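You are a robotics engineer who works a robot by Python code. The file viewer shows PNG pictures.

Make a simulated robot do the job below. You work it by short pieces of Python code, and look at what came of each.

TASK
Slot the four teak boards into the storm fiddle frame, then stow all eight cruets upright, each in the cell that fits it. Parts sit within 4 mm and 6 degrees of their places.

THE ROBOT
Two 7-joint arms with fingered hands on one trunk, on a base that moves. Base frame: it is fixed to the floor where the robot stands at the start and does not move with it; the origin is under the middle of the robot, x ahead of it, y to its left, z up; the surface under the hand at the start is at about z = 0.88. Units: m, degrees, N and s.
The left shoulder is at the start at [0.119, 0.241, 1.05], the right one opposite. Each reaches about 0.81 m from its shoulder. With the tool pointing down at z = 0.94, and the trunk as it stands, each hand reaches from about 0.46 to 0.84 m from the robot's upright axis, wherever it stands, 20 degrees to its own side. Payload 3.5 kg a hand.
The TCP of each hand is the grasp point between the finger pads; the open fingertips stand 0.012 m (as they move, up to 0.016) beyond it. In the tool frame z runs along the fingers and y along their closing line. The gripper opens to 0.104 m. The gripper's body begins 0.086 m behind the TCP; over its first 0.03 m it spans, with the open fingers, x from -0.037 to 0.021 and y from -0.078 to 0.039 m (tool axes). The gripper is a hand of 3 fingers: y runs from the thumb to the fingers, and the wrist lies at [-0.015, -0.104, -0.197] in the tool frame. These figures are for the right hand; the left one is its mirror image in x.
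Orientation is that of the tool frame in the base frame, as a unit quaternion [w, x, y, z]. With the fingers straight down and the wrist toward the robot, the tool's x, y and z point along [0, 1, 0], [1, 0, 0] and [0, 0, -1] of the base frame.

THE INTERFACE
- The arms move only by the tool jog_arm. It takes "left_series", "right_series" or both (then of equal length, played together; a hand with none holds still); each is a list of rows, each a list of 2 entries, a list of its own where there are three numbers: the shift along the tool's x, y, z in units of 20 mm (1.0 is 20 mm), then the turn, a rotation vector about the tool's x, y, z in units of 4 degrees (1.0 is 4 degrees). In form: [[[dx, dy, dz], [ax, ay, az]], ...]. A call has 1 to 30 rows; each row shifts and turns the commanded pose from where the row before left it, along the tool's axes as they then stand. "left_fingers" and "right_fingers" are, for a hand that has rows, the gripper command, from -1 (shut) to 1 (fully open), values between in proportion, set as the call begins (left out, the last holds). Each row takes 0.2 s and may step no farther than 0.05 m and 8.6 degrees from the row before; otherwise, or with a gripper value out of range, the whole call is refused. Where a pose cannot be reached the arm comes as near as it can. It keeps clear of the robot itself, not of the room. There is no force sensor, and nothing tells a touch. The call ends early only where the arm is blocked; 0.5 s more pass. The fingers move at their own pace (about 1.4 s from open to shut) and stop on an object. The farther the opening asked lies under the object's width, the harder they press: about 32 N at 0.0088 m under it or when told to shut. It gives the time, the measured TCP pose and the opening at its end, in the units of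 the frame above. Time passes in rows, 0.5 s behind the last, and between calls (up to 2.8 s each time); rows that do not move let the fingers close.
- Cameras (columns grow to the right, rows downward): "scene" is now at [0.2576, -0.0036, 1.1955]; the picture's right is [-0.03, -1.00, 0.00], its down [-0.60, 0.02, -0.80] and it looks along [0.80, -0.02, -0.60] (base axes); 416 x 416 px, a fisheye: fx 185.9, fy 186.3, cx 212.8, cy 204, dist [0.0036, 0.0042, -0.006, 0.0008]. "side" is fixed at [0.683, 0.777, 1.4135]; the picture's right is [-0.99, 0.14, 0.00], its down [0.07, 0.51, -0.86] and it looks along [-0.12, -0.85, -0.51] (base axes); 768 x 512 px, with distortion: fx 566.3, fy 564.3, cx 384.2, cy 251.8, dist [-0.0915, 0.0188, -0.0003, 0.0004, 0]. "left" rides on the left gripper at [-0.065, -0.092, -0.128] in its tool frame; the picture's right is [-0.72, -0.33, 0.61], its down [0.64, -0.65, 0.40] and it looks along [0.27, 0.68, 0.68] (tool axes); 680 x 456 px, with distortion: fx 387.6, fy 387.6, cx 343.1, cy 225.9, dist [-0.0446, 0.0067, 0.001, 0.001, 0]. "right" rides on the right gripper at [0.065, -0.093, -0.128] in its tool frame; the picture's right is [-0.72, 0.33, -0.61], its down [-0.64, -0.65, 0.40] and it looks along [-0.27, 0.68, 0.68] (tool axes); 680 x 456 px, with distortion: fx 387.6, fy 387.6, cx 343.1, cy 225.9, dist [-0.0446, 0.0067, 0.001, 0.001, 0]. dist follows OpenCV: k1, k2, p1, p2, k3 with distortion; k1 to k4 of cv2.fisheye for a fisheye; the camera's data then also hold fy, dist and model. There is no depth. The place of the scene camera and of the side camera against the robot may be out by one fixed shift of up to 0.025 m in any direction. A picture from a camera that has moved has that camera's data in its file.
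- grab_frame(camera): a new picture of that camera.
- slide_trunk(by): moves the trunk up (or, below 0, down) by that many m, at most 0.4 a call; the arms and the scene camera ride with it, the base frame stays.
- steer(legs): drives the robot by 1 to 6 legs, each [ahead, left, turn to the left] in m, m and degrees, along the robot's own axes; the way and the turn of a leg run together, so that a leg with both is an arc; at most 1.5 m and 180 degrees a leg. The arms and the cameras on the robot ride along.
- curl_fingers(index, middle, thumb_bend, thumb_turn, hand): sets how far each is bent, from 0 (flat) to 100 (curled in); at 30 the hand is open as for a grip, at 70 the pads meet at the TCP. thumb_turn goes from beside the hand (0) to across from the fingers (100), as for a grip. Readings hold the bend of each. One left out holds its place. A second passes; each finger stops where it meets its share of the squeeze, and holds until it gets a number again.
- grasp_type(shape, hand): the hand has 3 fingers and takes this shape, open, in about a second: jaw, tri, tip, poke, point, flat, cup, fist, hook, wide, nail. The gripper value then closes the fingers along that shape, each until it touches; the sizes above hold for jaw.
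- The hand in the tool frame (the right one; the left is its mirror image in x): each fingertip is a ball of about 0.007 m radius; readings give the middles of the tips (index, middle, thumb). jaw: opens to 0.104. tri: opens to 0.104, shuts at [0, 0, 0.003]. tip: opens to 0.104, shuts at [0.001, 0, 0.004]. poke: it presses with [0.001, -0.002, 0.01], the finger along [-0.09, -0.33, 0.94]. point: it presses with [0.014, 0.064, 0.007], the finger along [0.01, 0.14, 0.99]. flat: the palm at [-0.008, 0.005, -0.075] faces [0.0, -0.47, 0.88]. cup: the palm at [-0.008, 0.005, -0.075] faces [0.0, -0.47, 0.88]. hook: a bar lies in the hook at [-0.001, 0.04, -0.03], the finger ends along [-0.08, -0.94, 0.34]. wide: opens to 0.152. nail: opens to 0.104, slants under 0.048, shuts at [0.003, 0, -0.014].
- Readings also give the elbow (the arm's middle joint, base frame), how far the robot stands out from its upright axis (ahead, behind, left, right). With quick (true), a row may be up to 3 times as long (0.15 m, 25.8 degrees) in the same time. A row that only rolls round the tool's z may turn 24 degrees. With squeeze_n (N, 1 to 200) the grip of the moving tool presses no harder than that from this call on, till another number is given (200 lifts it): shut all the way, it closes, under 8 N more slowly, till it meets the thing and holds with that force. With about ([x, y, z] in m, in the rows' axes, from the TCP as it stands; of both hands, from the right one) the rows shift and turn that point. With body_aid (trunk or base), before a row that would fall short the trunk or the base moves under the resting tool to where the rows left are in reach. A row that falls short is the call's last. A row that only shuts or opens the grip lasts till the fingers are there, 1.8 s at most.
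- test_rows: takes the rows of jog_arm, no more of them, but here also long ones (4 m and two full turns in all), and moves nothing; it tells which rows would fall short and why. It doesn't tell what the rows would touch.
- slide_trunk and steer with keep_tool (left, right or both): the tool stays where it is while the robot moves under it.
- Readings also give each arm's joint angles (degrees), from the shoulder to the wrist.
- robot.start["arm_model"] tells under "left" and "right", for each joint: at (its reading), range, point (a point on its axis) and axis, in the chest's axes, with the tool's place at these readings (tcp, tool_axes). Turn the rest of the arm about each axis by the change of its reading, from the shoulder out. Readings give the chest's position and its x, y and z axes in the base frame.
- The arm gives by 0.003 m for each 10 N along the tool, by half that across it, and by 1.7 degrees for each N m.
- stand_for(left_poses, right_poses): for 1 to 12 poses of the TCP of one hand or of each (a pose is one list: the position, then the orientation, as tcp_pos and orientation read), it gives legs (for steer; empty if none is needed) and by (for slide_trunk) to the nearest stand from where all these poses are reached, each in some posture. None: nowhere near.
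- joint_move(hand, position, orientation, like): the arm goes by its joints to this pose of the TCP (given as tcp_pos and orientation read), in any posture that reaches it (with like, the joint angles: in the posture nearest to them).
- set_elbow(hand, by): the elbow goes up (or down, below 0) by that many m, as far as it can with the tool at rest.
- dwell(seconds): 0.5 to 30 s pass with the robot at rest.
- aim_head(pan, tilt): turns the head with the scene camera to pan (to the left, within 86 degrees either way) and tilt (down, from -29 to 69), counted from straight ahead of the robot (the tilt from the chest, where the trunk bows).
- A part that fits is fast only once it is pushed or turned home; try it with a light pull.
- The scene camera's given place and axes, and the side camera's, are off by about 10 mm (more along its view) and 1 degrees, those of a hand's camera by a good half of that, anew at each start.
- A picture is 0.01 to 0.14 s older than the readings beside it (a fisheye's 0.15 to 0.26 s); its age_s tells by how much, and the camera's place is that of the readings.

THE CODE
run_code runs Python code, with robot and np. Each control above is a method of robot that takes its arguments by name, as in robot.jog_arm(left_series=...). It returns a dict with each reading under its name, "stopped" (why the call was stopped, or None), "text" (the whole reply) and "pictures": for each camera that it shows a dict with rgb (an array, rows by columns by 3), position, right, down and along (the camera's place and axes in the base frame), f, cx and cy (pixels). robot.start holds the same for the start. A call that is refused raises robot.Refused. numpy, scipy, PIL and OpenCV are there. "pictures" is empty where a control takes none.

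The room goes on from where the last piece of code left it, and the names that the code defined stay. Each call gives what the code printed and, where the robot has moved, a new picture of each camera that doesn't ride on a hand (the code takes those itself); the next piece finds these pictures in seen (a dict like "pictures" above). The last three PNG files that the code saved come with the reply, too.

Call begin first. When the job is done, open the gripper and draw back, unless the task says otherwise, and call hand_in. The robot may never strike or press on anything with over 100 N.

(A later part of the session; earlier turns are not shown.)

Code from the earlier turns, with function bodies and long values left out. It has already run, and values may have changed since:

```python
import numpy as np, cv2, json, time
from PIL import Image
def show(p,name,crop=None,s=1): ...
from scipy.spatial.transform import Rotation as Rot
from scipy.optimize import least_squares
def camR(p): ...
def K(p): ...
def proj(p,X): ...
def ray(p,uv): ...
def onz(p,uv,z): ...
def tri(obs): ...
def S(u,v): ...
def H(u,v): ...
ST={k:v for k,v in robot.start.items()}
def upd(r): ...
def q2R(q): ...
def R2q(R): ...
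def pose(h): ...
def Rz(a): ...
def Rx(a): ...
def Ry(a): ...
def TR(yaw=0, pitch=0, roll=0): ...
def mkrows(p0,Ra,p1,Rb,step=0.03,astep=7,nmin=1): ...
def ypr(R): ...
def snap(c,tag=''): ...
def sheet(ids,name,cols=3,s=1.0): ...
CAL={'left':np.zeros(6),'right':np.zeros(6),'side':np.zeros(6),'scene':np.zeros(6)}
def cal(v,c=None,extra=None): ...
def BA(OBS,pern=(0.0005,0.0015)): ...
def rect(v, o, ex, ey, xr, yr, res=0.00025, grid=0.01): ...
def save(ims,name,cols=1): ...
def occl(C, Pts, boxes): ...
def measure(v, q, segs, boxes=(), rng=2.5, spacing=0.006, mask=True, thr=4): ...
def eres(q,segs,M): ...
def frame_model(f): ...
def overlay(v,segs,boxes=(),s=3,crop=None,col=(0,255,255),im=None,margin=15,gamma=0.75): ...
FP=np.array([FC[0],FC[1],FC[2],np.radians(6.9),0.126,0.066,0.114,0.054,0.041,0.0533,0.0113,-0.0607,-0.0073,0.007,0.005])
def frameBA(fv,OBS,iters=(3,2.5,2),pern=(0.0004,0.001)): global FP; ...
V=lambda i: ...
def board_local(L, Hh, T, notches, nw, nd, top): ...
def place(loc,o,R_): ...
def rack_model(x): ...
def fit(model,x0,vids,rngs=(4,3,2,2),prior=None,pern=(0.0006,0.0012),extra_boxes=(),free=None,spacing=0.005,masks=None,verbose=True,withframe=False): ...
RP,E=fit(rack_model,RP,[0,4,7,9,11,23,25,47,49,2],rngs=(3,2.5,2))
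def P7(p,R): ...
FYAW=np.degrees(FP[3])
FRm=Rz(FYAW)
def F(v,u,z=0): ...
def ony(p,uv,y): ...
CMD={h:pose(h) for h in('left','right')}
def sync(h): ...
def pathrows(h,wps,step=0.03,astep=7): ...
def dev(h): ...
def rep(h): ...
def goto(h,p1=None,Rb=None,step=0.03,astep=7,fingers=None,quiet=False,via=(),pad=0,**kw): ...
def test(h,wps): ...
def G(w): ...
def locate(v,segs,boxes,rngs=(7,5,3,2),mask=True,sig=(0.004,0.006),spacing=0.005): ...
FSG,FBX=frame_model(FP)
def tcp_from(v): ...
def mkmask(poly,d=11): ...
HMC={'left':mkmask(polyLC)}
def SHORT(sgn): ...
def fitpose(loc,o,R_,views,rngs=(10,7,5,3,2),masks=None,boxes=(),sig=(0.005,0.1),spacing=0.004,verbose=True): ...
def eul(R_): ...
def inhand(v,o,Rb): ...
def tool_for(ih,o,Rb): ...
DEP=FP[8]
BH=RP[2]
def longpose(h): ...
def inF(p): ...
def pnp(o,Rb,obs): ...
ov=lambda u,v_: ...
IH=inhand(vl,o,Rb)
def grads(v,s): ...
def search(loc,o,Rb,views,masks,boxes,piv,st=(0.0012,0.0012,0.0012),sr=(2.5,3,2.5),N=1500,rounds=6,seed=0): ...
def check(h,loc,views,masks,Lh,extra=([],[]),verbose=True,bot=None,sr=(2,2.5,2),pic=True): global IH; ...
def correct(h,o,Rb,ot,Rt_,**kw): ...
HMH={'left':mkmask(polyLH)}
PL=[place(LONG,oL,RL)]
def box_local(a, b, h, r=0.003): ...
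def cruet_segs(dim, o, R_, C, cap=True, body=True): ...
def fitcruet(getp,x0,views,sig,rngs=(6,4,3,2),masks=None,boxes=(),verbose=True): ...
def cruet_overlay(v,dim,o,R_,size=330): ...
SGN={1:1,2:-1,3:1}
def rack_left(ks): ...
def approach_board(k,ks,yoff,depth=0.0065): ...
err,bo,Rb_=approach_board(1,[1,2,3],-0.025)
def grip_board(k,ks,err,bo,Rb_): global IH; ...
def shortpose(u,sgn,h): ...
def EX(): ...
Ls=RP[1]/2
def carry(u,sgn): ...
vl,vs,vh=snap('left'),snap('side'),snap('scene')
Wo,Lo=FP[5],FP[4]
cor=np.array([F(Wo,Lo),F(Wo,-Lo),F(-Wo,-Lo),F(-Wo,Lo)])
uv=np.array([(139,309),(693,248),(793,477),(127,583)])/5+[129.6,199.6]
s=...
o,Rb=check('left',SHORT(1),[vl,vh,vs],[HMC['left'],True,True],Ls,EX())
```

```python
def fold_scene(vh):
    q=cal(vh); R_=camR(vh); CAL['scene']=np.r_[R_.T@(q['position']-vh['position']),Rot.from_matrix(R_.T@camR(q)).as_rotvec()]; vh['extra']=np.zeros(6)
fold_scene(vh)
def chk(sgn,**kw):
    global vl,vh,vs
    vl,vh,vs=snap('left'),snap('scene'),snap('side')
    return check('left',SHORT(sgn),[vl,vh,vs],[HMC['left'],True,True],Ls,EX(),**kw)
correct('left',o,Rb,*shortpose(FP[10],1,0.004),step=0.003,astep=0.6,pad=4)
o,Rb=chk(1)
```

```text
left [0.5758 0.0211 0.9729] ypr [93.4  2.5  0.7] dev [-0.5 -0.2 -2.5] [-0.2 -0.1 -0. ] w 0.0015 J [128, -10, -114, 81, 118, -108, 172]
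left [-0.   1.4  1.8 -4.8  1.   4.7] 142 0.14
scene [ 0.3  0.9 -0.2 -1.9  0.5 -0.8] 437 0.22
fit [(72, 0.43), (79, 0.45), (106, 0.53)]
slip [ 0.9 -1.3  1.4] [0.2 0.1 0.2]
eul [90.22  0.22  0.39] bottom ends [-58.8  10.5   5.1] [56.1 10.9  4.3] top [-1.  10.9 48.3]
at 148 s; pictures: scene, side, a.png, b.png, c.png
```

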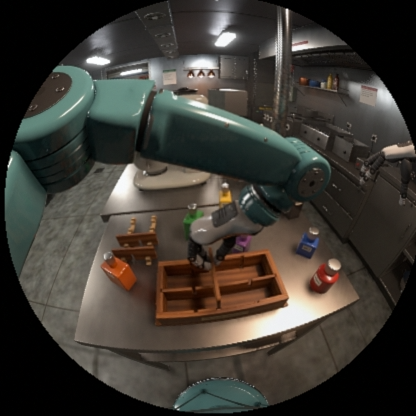

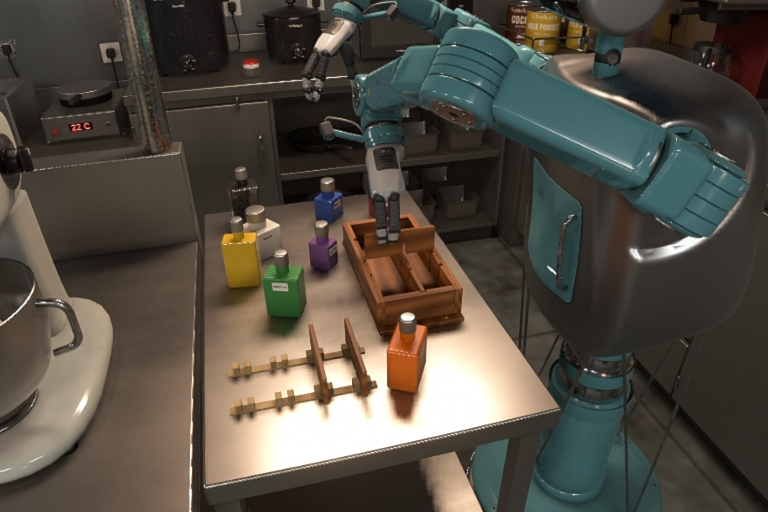

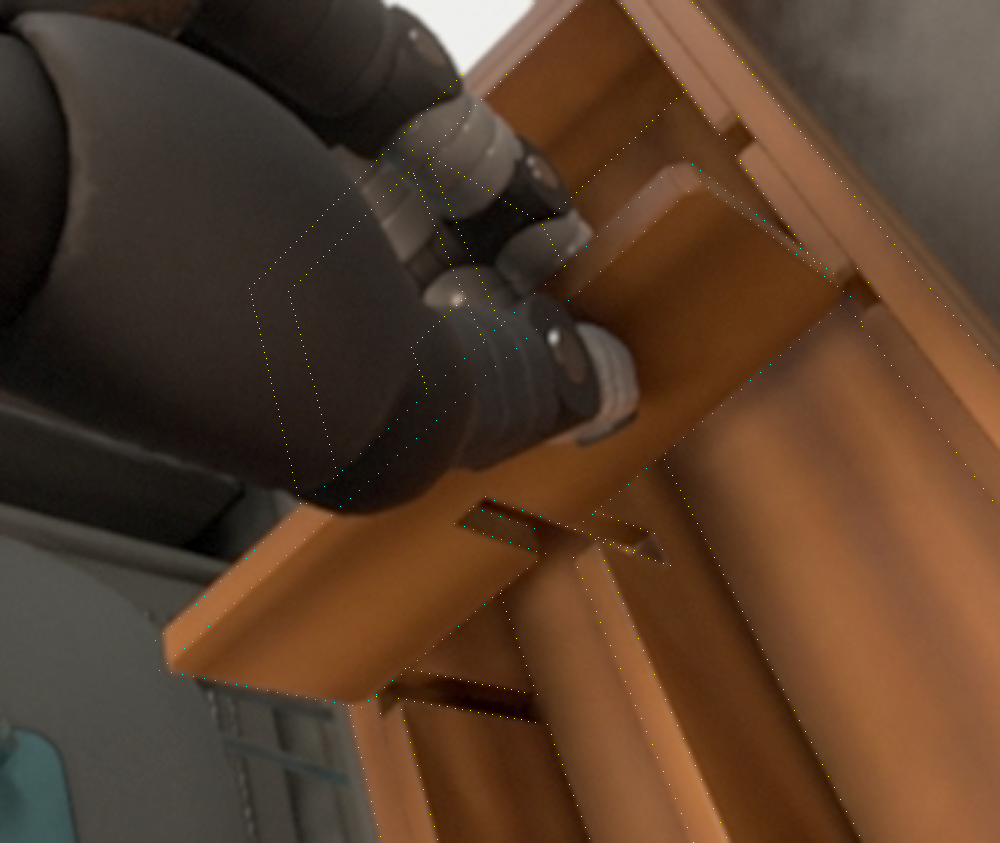

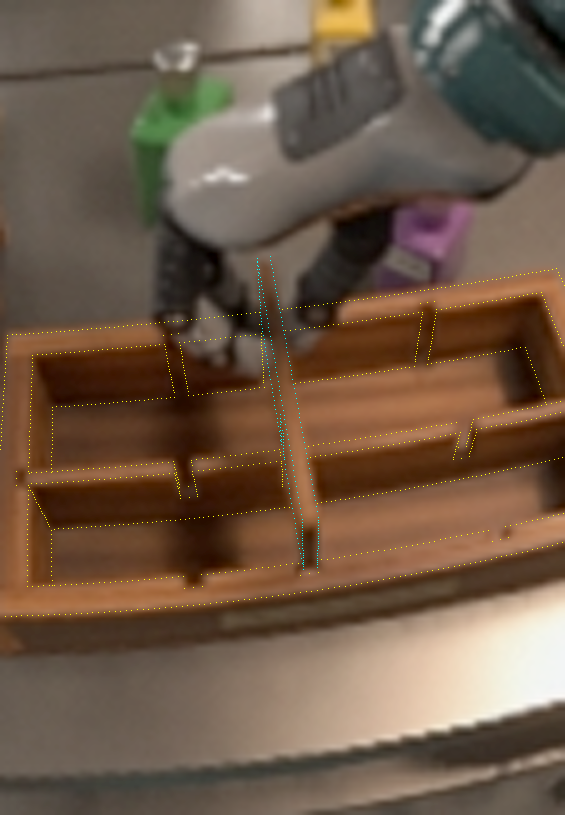

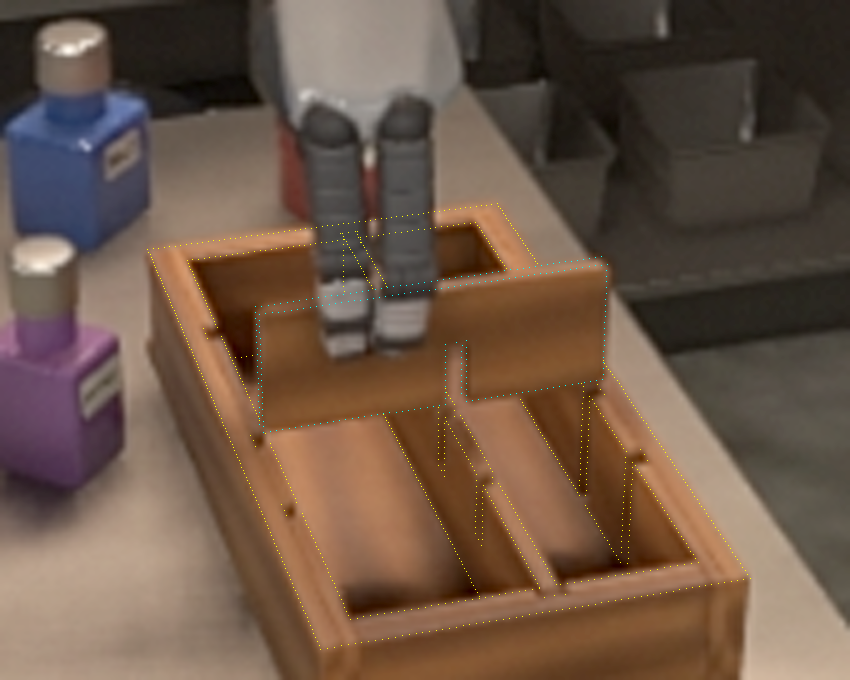

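```python
goto('left',CMD['left'][0]+FRm@np.array([0.0011,0.0001,-0.002]),step=0.001,pad=2)
o,Rb=chk(1,sr=(1,1,1),pic=False,verbose=False)
d=np.array([0,FP[10]*1000,0])-inF(o+Rb@[0,0,-BH]); print(d)
goto('left',CMD['left'][0]+FRm@np.array([d[0]*0.0006,d[1]*0.0006,0]),pad=1,quiet=True)
goto('left',CMD['left'][0]+[0,0,-0.009],step=0.001,pad=2)
o,Rb=chk(1,sr=(1,1.5,1.5))
```

```text
left [0.5774 0.0211 0.9721] ypr [93.4  2.5  0.7] dev [-0.  -0.4 -1.3] [-0.2 -0.1 -0. ] w 0.0015 J [126, -10, -113, 81, 117, -110, 173]
slip [-0.4  1.  -1.4] [ 0.2  0.2 -0.1]
eul [90.23  0.34  0.43] bottom ends [-56.6  10.8   4.1] [58.4 11.3  3.2] top [ 1.2 11.3 47.3]
[-0.8858 -0.183  -3.6557]
left [0.577  0.0195 0.962 ] ypr [93.4  2.5  0.7] dev [ 0.1 -1.9 -2.4] [-0.2 -0.1 -0. ] w 0.0015 J [127, -10, -114, 81, 118, -108, 172]
left [ 1.7  0.8  1.5 -5.4 -1.2  2.9] 128 0.14
scene [ 0.1  0.8 -0.1 -1.9  0.1 -0.5] 453 0.21
fit [(67, 0.32), (76, 0.46), (99, 0.62)]
slip [ 1.1  1.  -0.2] [-0.3 -0.3 -0. ]
eul [90.2   0.1   0.11] bottom ends [-56.1  10.1  -5. ] [58.9 10.5 -5.2] top [ 1.5 10.4 38.6]
at 153 s; pictures: scene, side, a.png, b.png, c.png
```

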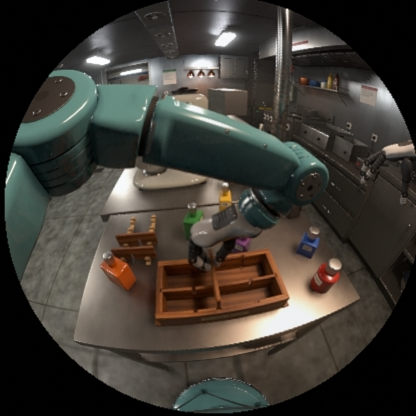

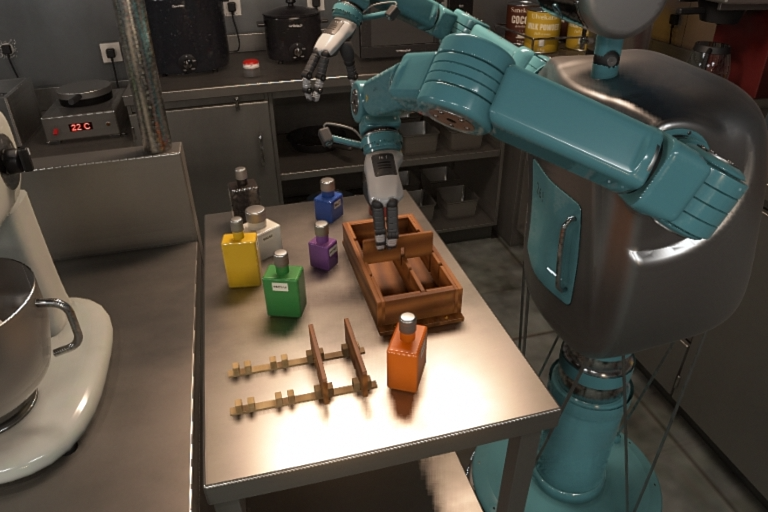

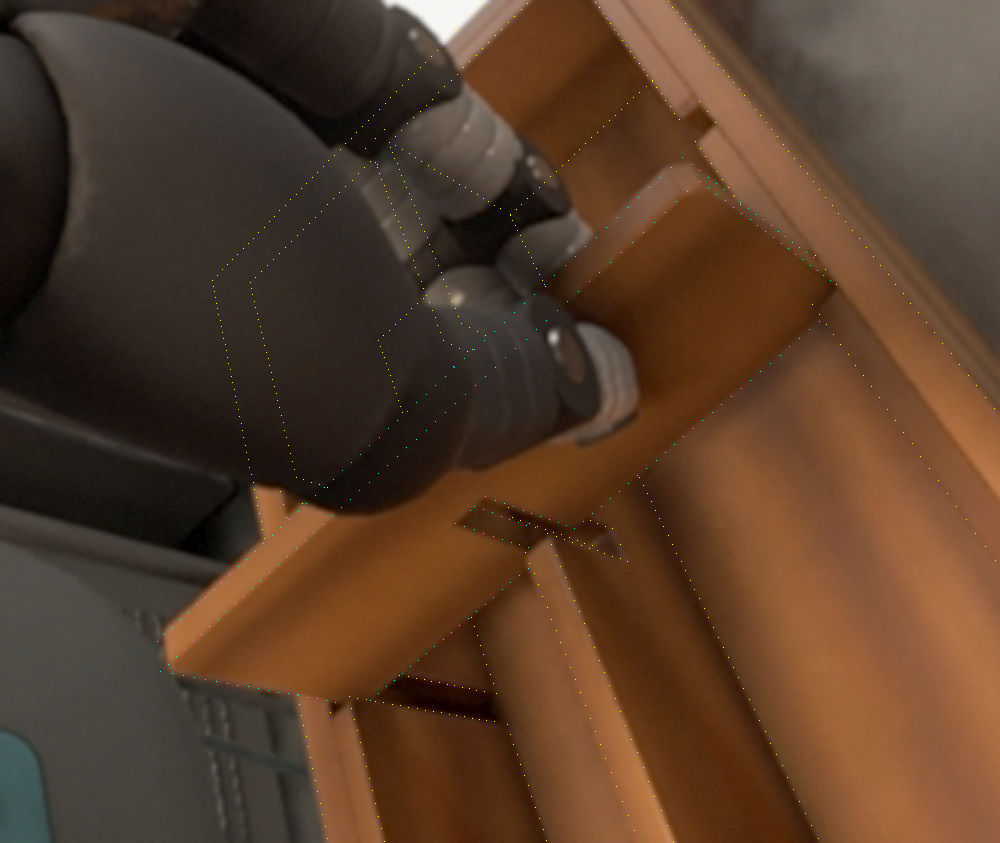

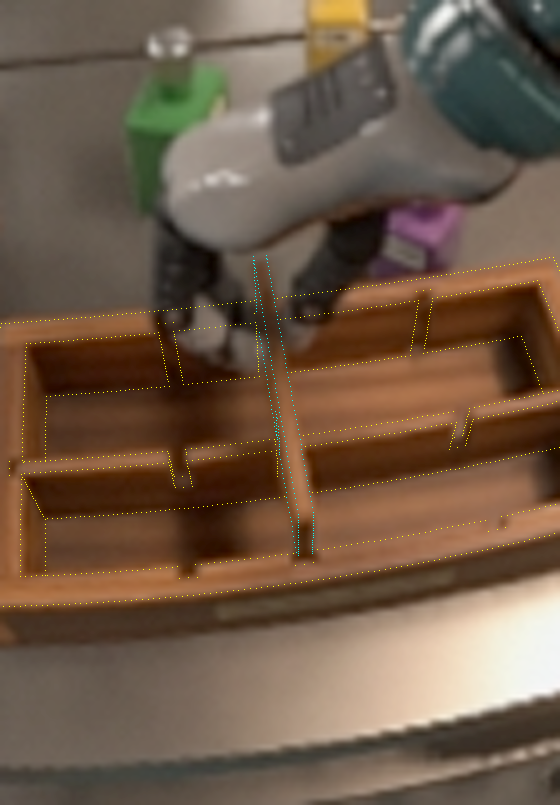

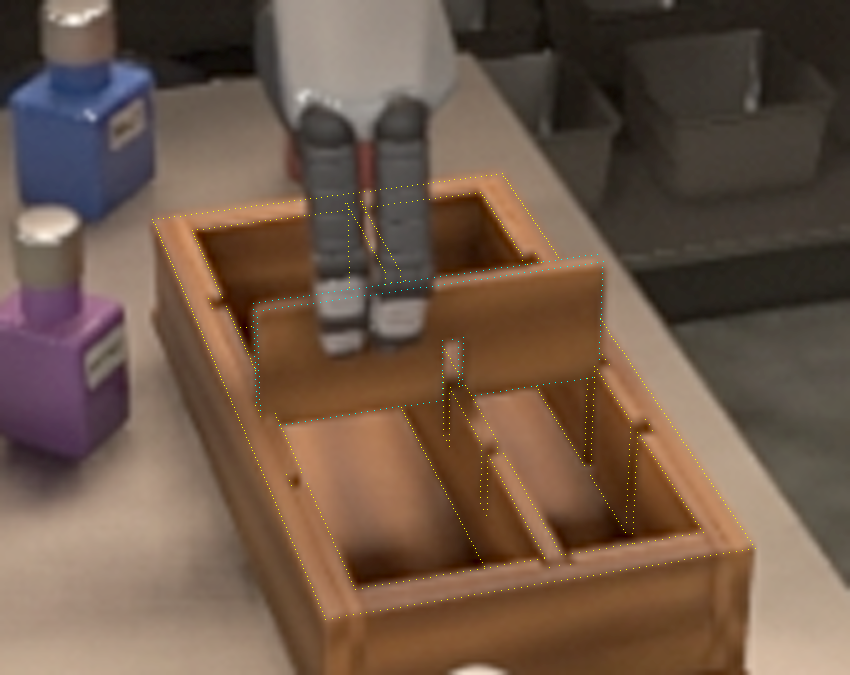

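```python
def descend(sgn,u,zs):
    global o,Rb
    for zb in zs:
        b=inF(o+Rb@[0,0,-BH]); d=(np.array([0,u*1000,zb])-b)/1000*[0.7,0.7,1]
        goto('left',CMD['left'][0]+FRm@d,step=0.0015,pad=2)
        o,Rb=chk(sgn,sr=(1,1.5,1.5),verbose=False,pic=(zb==zs[-1]))
        b=inF(o+Rb@[0,0,-BH])
        if abs(b[2]-zb)>2.2 or np.abs(eul(FRm.T@Rb)[1:]).max()>2: print('not following'); chk(sgn); return False
    return True
descend(1,FP[10],[-16,-27,-42.5])
```

```text
left [0.576  0.0197 0.9513] ypr [93.4  2.5  0.7] dev [ 0.1 -1.9 -2.3] [-0.2 -0.1 -0. ] w 0.0015 J [127, -11, -116, 81, 118, -106, 173]
slip [ 0.8 -0.1  0.1] [ 0.5 -0.3 -0.1]
eul [90.23  0.66 -0.24] bottom ends [-57.5  10.5 -17.2] [ 57.5  11.  -16.7] top [-0.2 11.2 26.7]
left [0.5759 0.0218 0.9403] ypr [93.4  2.5  0.7] dev [ 0.   0.1 -3.2] [-0.2 -0.1 -0. ] w 0.0015 J [126, -12, -118, 81, 118, -104, 173]
slip [-0.7 -1.  -0.5] [-0.4 -0.   0.1]
eul [90.21  0.16 -0.25] bottom ends [-57.4  11.  -28.1] [ 57.5  11.4 -27.6] top [-0.1 11.3 15.9]
left [0.5752 0.0206 0.927 ] ypr [93.4  2.5  0.6] dev [-0.7 -0.9 -1.8] [-0.2 -0.2 -0. ] w 0.0015 J [126, -13, -121, 82, 119, -101, 173]
slip [-1.5  0.2  1. ] [-0.3 -0.3  0.1]
eul [90.03 -0.05 -0.64] bottom ends [-56.6  11.  -42.7] [ 58.3  11.  -41.4] top [ 0.4 10.9  1.6]
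at 159 s; pictures: scene, side, a.png, b.png, c.png
```

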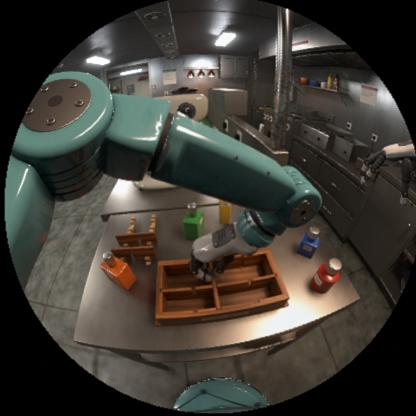

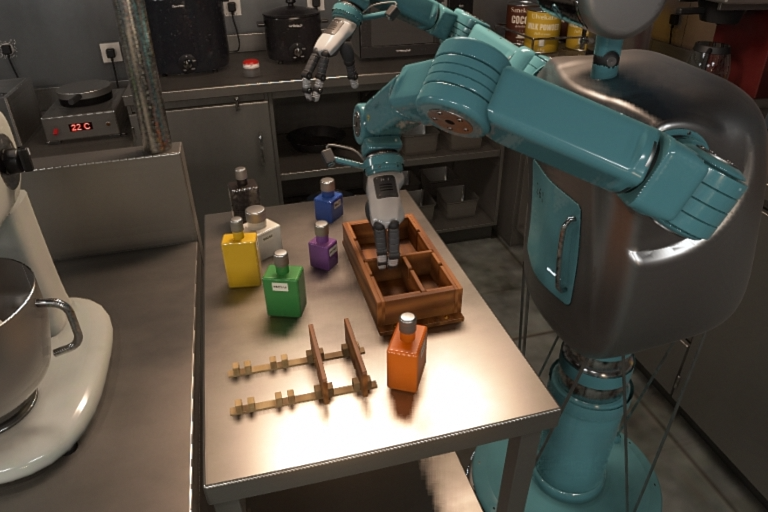

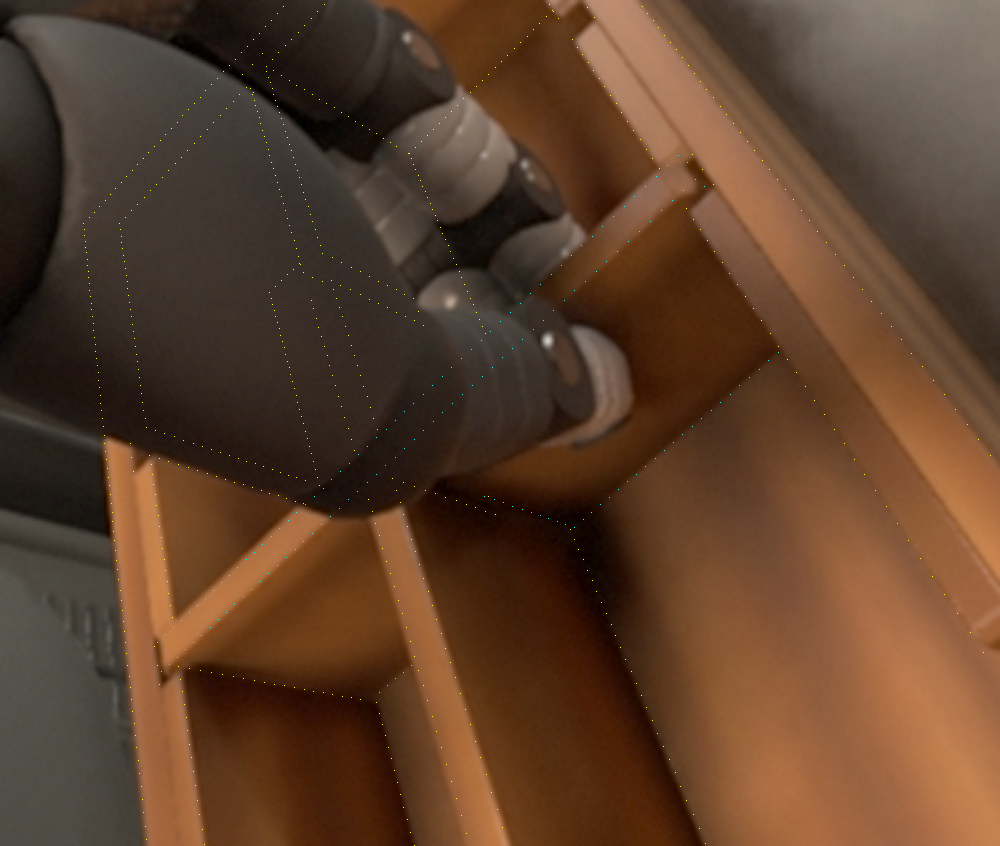

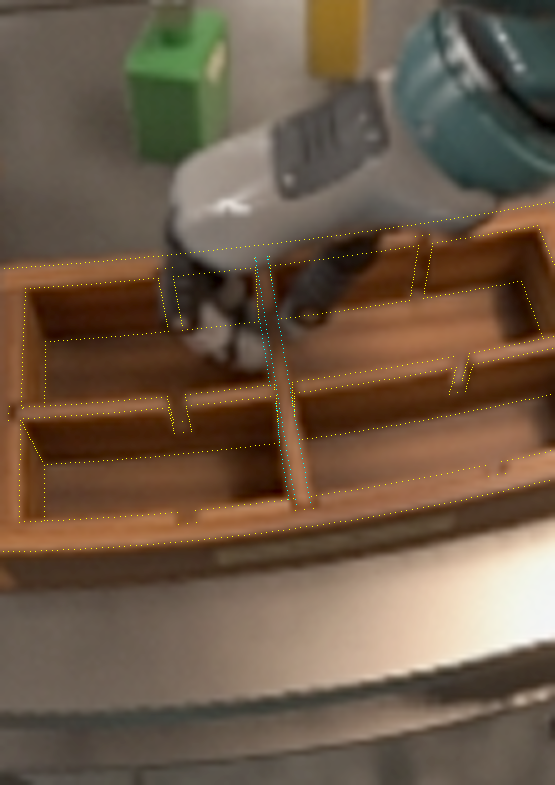

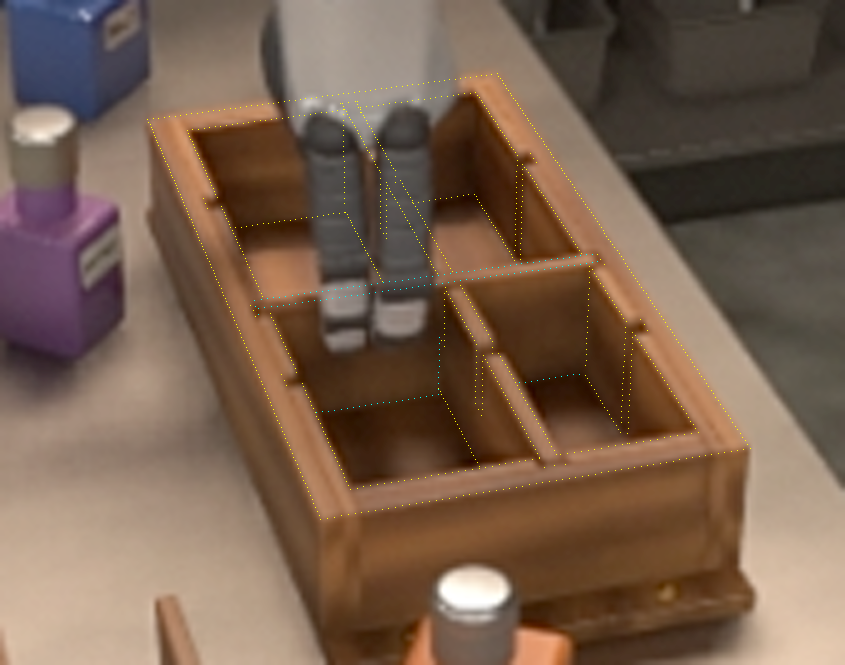

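```python
def release_board(sgn,u,w=0.014):
    goto('left',CMD['left'][0]+[0,0,-0.0015],step=0.001,pad=1,quiet=True)
    goto('left',fingers=G(w),pad=3,quiet=True)
    goto('left',CMD['left'][0]+[0,0,0.025],step=0.005,quiet=True)
    goto('left',CMD['left'][0]+[0,0,0.035],step=0.02,pad=1)
    vl,vh,vs=snap('left'),snap('scene'),snap('side'); o_,R_=shortpose(u,sgn,-DEP); loc=SHORT(sgn); sg,bx=place(loc,o_,R_); ex=EX()
    for w_,m in((vl,HMH['left']),(vh,True)): locate(w_,np.concatenate([FSG]+ex[0]),FBX+ex[1]+bx,mask=m,rngs=(5,3,2,1.5),sig=(0.002,0.004))
    o_,R_=fitpose(loc,o_,R_,[vl,vh,vs],rngs=(3,2,1.5),masks=[HMH['left'],True,True],boxes=FBX+ex[1]); print('placed',inF(o_),eul(FRm.T@R_))
    PL.append(place(loc,o_,R_)); show(vl,'b',None,1.5)
    p=CMD['left'][0].copy(); p[2]=1.055; goto('left',p,step=0.02,quiet=True)
release_board(1,FP[10])
err,bo,Rb_=approach_board(2,[2,3],0.022); print(err)
```

```text
left [0.5775 0.0201 0.9842] ypr [93.4  2.5  0.7] dev [ 1.6 -1.4 -3.1] [-0.2 -0.1 -0. ] w 0.0132 J [128, -9, -112, 80, 118, -111, 172]
fit [(68, 0.39), (65, 0.36), (51, 0.41)]
placed [ 1.5306 10.7371  0.6002] [90.31 -0.31  0.53]
left [0.6901 0.2459 0.9513] ypr [6.9 3.9 0.1] dev [-0.2 -1.4 -1.3] [ 0.1 -0.4 -0.1] w 0.0151 J [131, 53, -122, 120, 59, -63, 83]
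(array([ 0.0007, -0.0003, -0.0004, -0.0004, -0.0006,  0.    ]), 118, 0.37)
[0.0004 0.0202 0.0238] [6.8939 3.9348 0.0621]
left [0.6903 0.2463 0.921 ] ypr [6.9 4.  0.2] dev [ 0.6 -2.7 -1.3] [ 0.2 -0.5 -0.1] w 0.0151 J [125, 52, -124, 119, 52, -61, 86]
(array([ 0.0016,  0.0004, -0.0007, -0.0003, -0.    ,  0.002 ]), 101, 0.61)
[ 0.0014  0.0214 -0.0068] [7.0066 3.9871 0.1502]
[-0.0015  0.0004  0.0003]
at 172 s; pictures: scene, side, b.png, a.png
```

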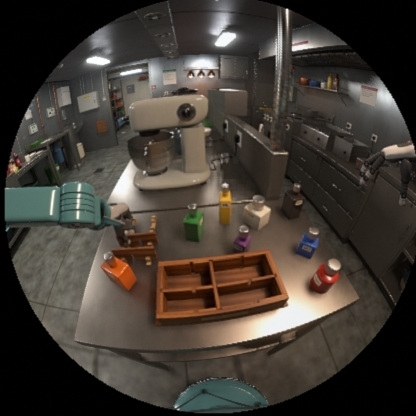

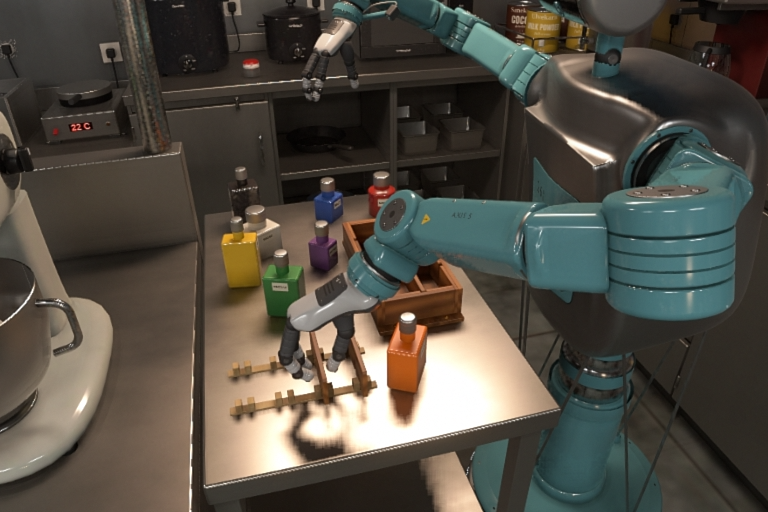

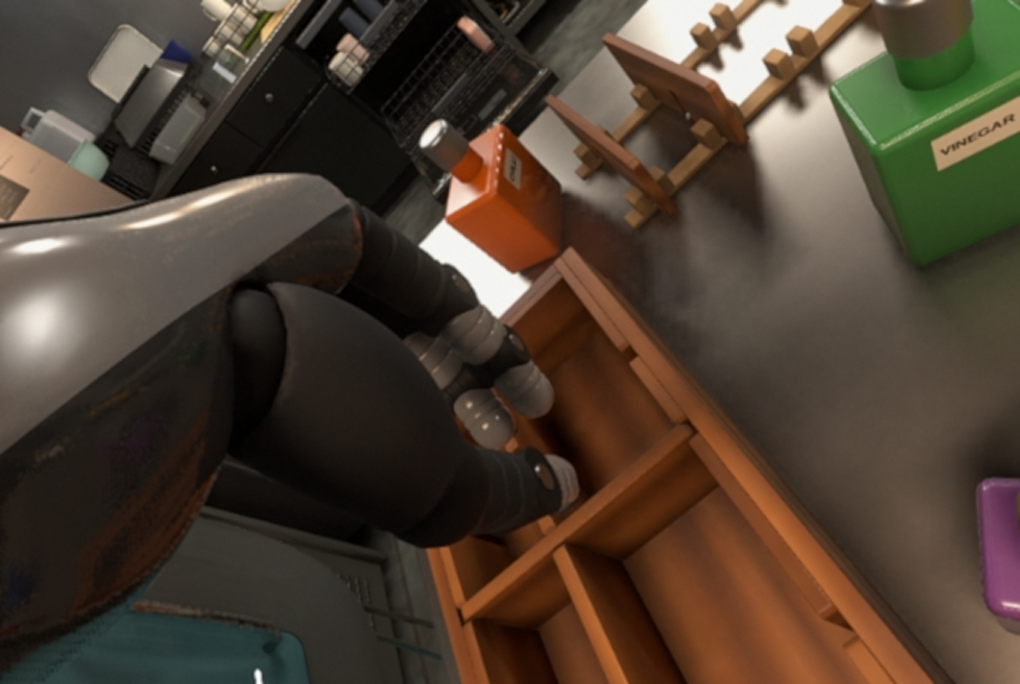

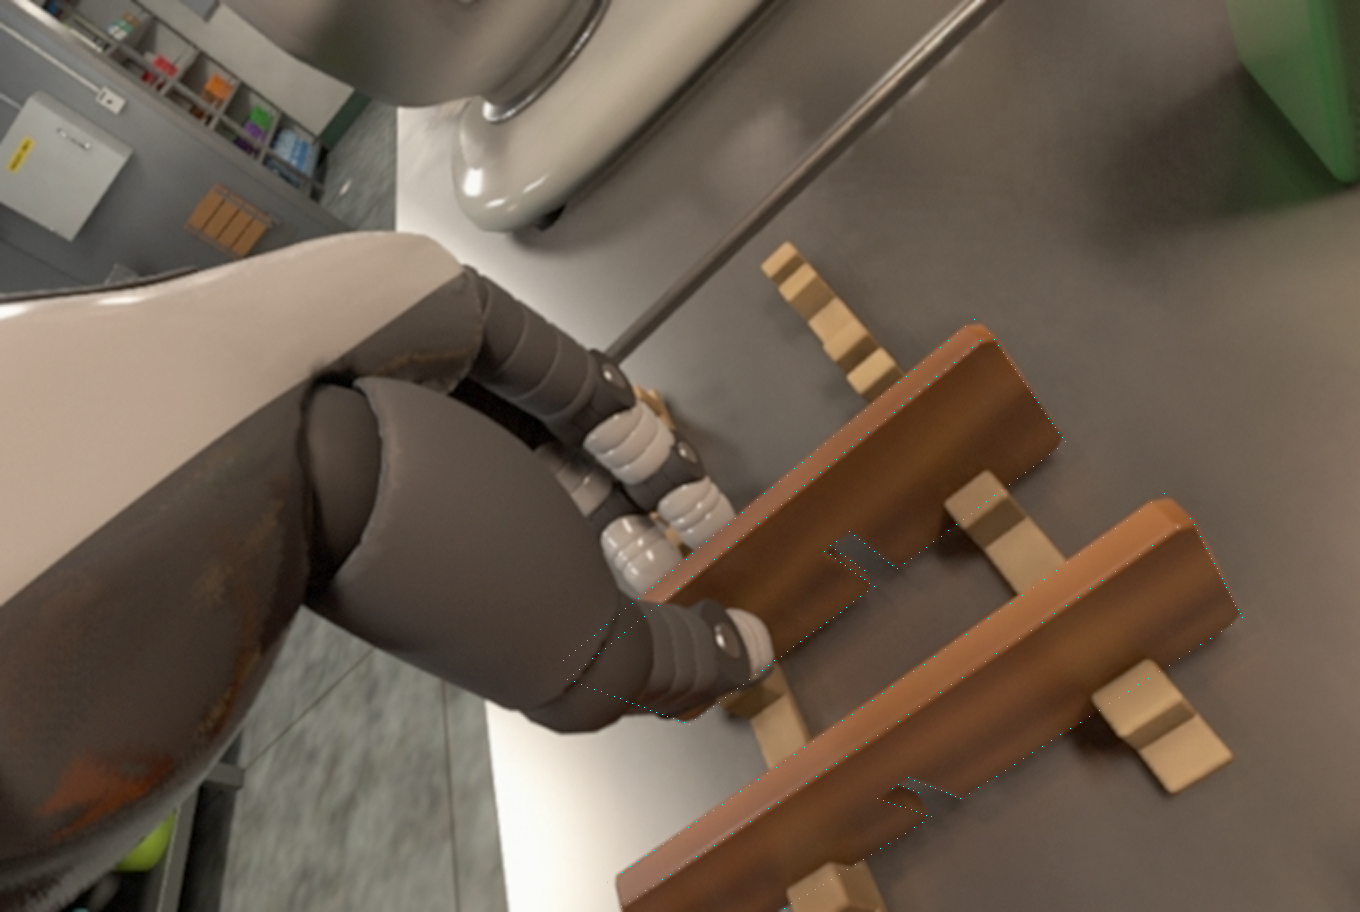

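```python
grip_board(2,[2,3],err,bo,Rb_)
assert abs(IH[0][0]+0.022)<0.005 and abs(IH[0][2]+0.007)<0.004
carry(FP[11],-1)
o,Rb=chk(-1)
```

```text
[ 0.0006  0.0214 -0.0079]
left [0.6898 0.2465 0.9201] ypr [ 6.7  3.9 -0.1] dev [ 1.3 -2.9 -2.5] [-0.  -0.4 -0.3] w 0.0 J [125, 53, -123, 119, 52, -61, 86]
[[-0.0061, 0.0061, 0.0043], [0.014, 0.0067, 0.004], [-0.0002, -0.007, 0.0035]]
left [0.6891 0.2454 0.9469] ypr [6.7 3.8 0. ] dev [ 0.6 -4.  -0.7] [ 0.1 -0.3 -0.3] w 0.0 J [129, 53, -123, 120, 57, -63, 84]
fit [(84, 0.27)]
[0.6932 0.2257 0.9522] [ 9.73 -0.7   1.64]
(array([-0.0189,  0.001 , -0.0053]), array([[ 0.0523,  0.9982, -0.029 ],
       [ 0.9972, -0.0507,  0.0558],
       [ 0.0543, -0.0319, -0.998 ]]))
[ 0.5789 -0.052   0.9816] [-85.9572   3.2005  -1.6664]
every row is in reach
left fingertips at the last pose, as now bent (base frame): [[0.573, -0.061, 0.917], [0.592, -0.06, 0.917], [0.579, -0.047, 0.917]]
left [ 0.5781 -0.0533  0.9797] ypr [-86.2   3.1  -1.1] dev [-0.8 -1.3 -1.9] [ 0.2 -0.5 -0.2] w 0.0 J [114, 23, -98, 103, 108, -45, -10]
[0.5116, 0.3304, 1.1945]
left [-0.2 -1.4  0.4  7.3  1.5  3.5] 214 0.34
scene [ 0.6  0.1 -0.  -0.1  1.4 -1.6] 518 0.23
fit [(77, 0.27), (88, 0.45), (117, 0.34)]
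slip [-2.7  1.  -0.9] [0.6 2.4 1.3]
eul [-91.15   1.06   2.84] bottom ends [ 55.8 -64.   13.7] [-59.  -61.6   8. ] top [ -3.8 -63.6  54.5]
at 186 s; pictures: scene, side, a.png, b.png, c.png
```

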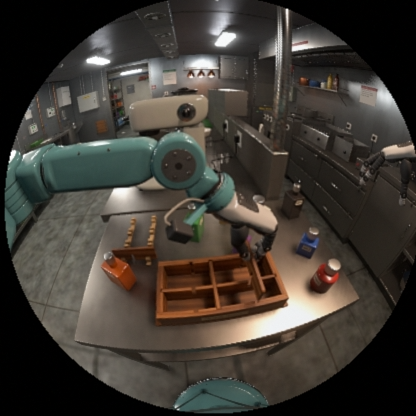

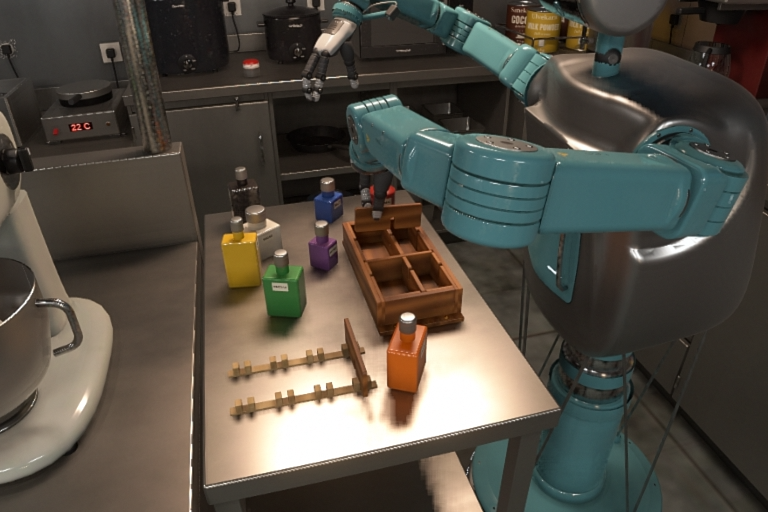

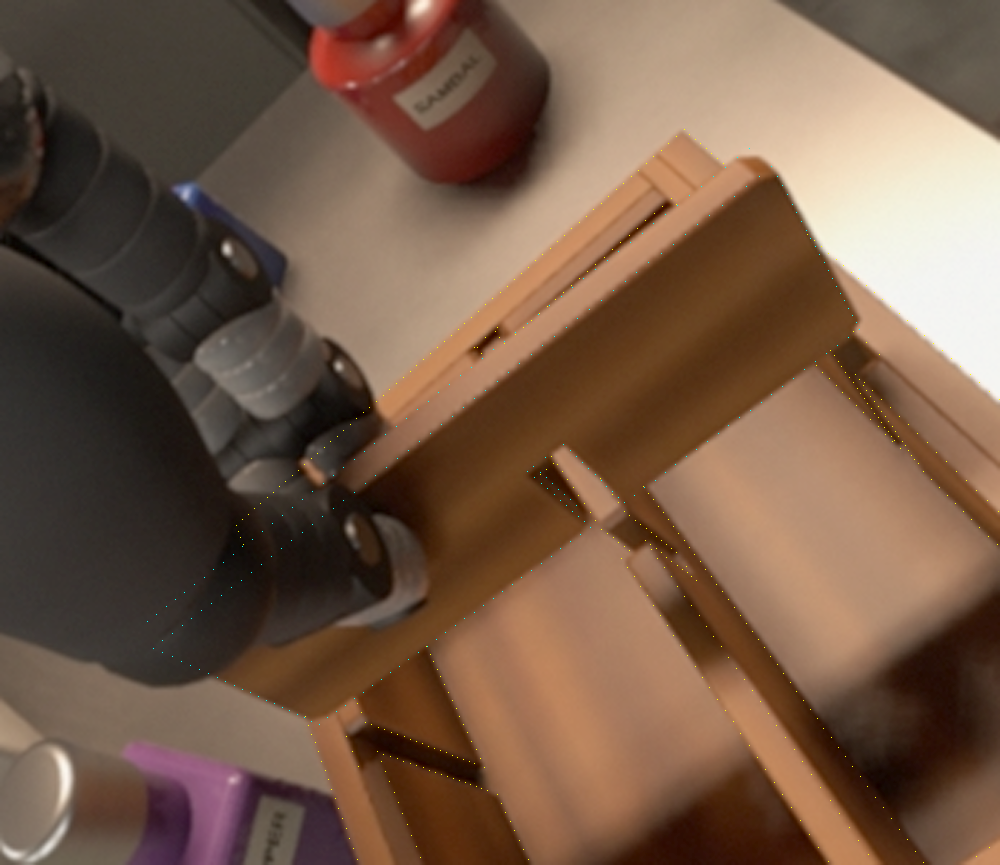

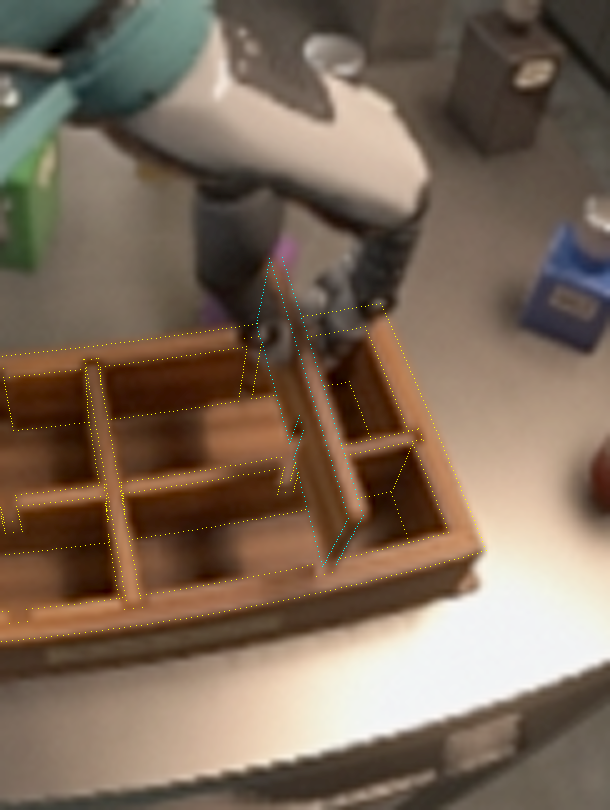

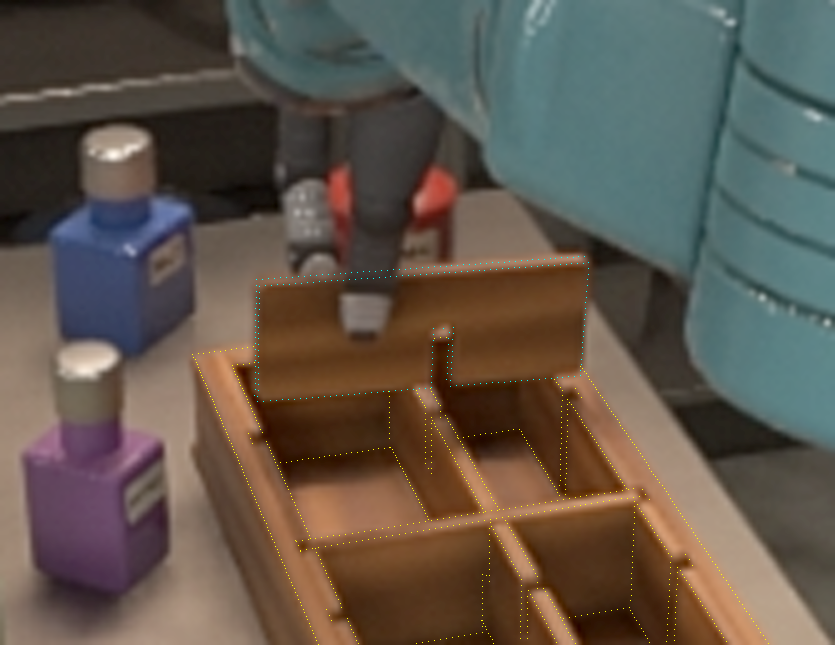

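```python
correct('left',o,Rb,*shortpose(FP[11],-1,0.005),step=0.003,astep=0.8,pad=3)
o,Rb=chk(-1,pic=False); print(ST['left_fingertips'])
correct('left',o,Rb,*shortpose(FP[11],-1,0.003),step=0.003,astep=0.8,pad=2)
o,Rb=chk(-1); print(ST['left_fingertips'])
```

```text
left [ 0.5815 -0.0515  0.9731] ypr [-85.    4.5  -4.2] dev [-0.4 -2.7 -1.5] [-0.2 -0.3 -0.4] w 0.0 J [111, 24, -97, 102, 110, -45, -12]
left [ 0.4 -2.4  0.8  6.9  1.8  3.1] 217 0.36
scene [ 0.5  0.1 -0.  -0.3  1.1 -1.6] 509 0.25
fit [(79, 0.21), (85, 0.27), (93, 0.34)]
slip [ 0.2 -2.6 -0.5] [-0.7 -0.9 -2.2]
eul [-88.01  -0.85  -1.29] bottom ends [ 57.4 -59.5   4.5] [-57.4 -63.5   7.1] top [  1.  -60.8  49.5]
[[-0.0045, 0.0075, 0.0049], [0.0134, 0.0059, 0.0032], [0.0009, -0.0078, 0.0032]]
left [ 0.5813 -0.0516  0.9707] ypr [-86.7   3.4  -3.1] dev [ 0.  -1.8 -1.6] [ 0.1 -0.2 -0. ] w 0.0 J [111, 23, -97, 101, 110, -46, -13]
left [-0.7 -2.6  1.5  7.9  1.6  2.2] 215 0.32
scene [ 0.4  0.2 -0.1 -0.4  0.9 -1.3] 514 0.24
fit [(81, 0.24), (79, 0.24), (98, 0.27)]
slip [0.4 0.4 1. ] [ 0.2 -0.4  1.2]
eul [-90.93   0.45  -0.43] bottom ends [ 57.  -61.6   2.2] [-57.9 -59.7   3.1] top [ -0.1 -61.   46.4]
[[-0.0045, 0.0075, 0.0049], [0.0113, 0.0063, 0.0039], [0.0009, -0.0078, 0.0032]]
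at 189 s; pictures: scene, side, a.png, b.png, c.png
```

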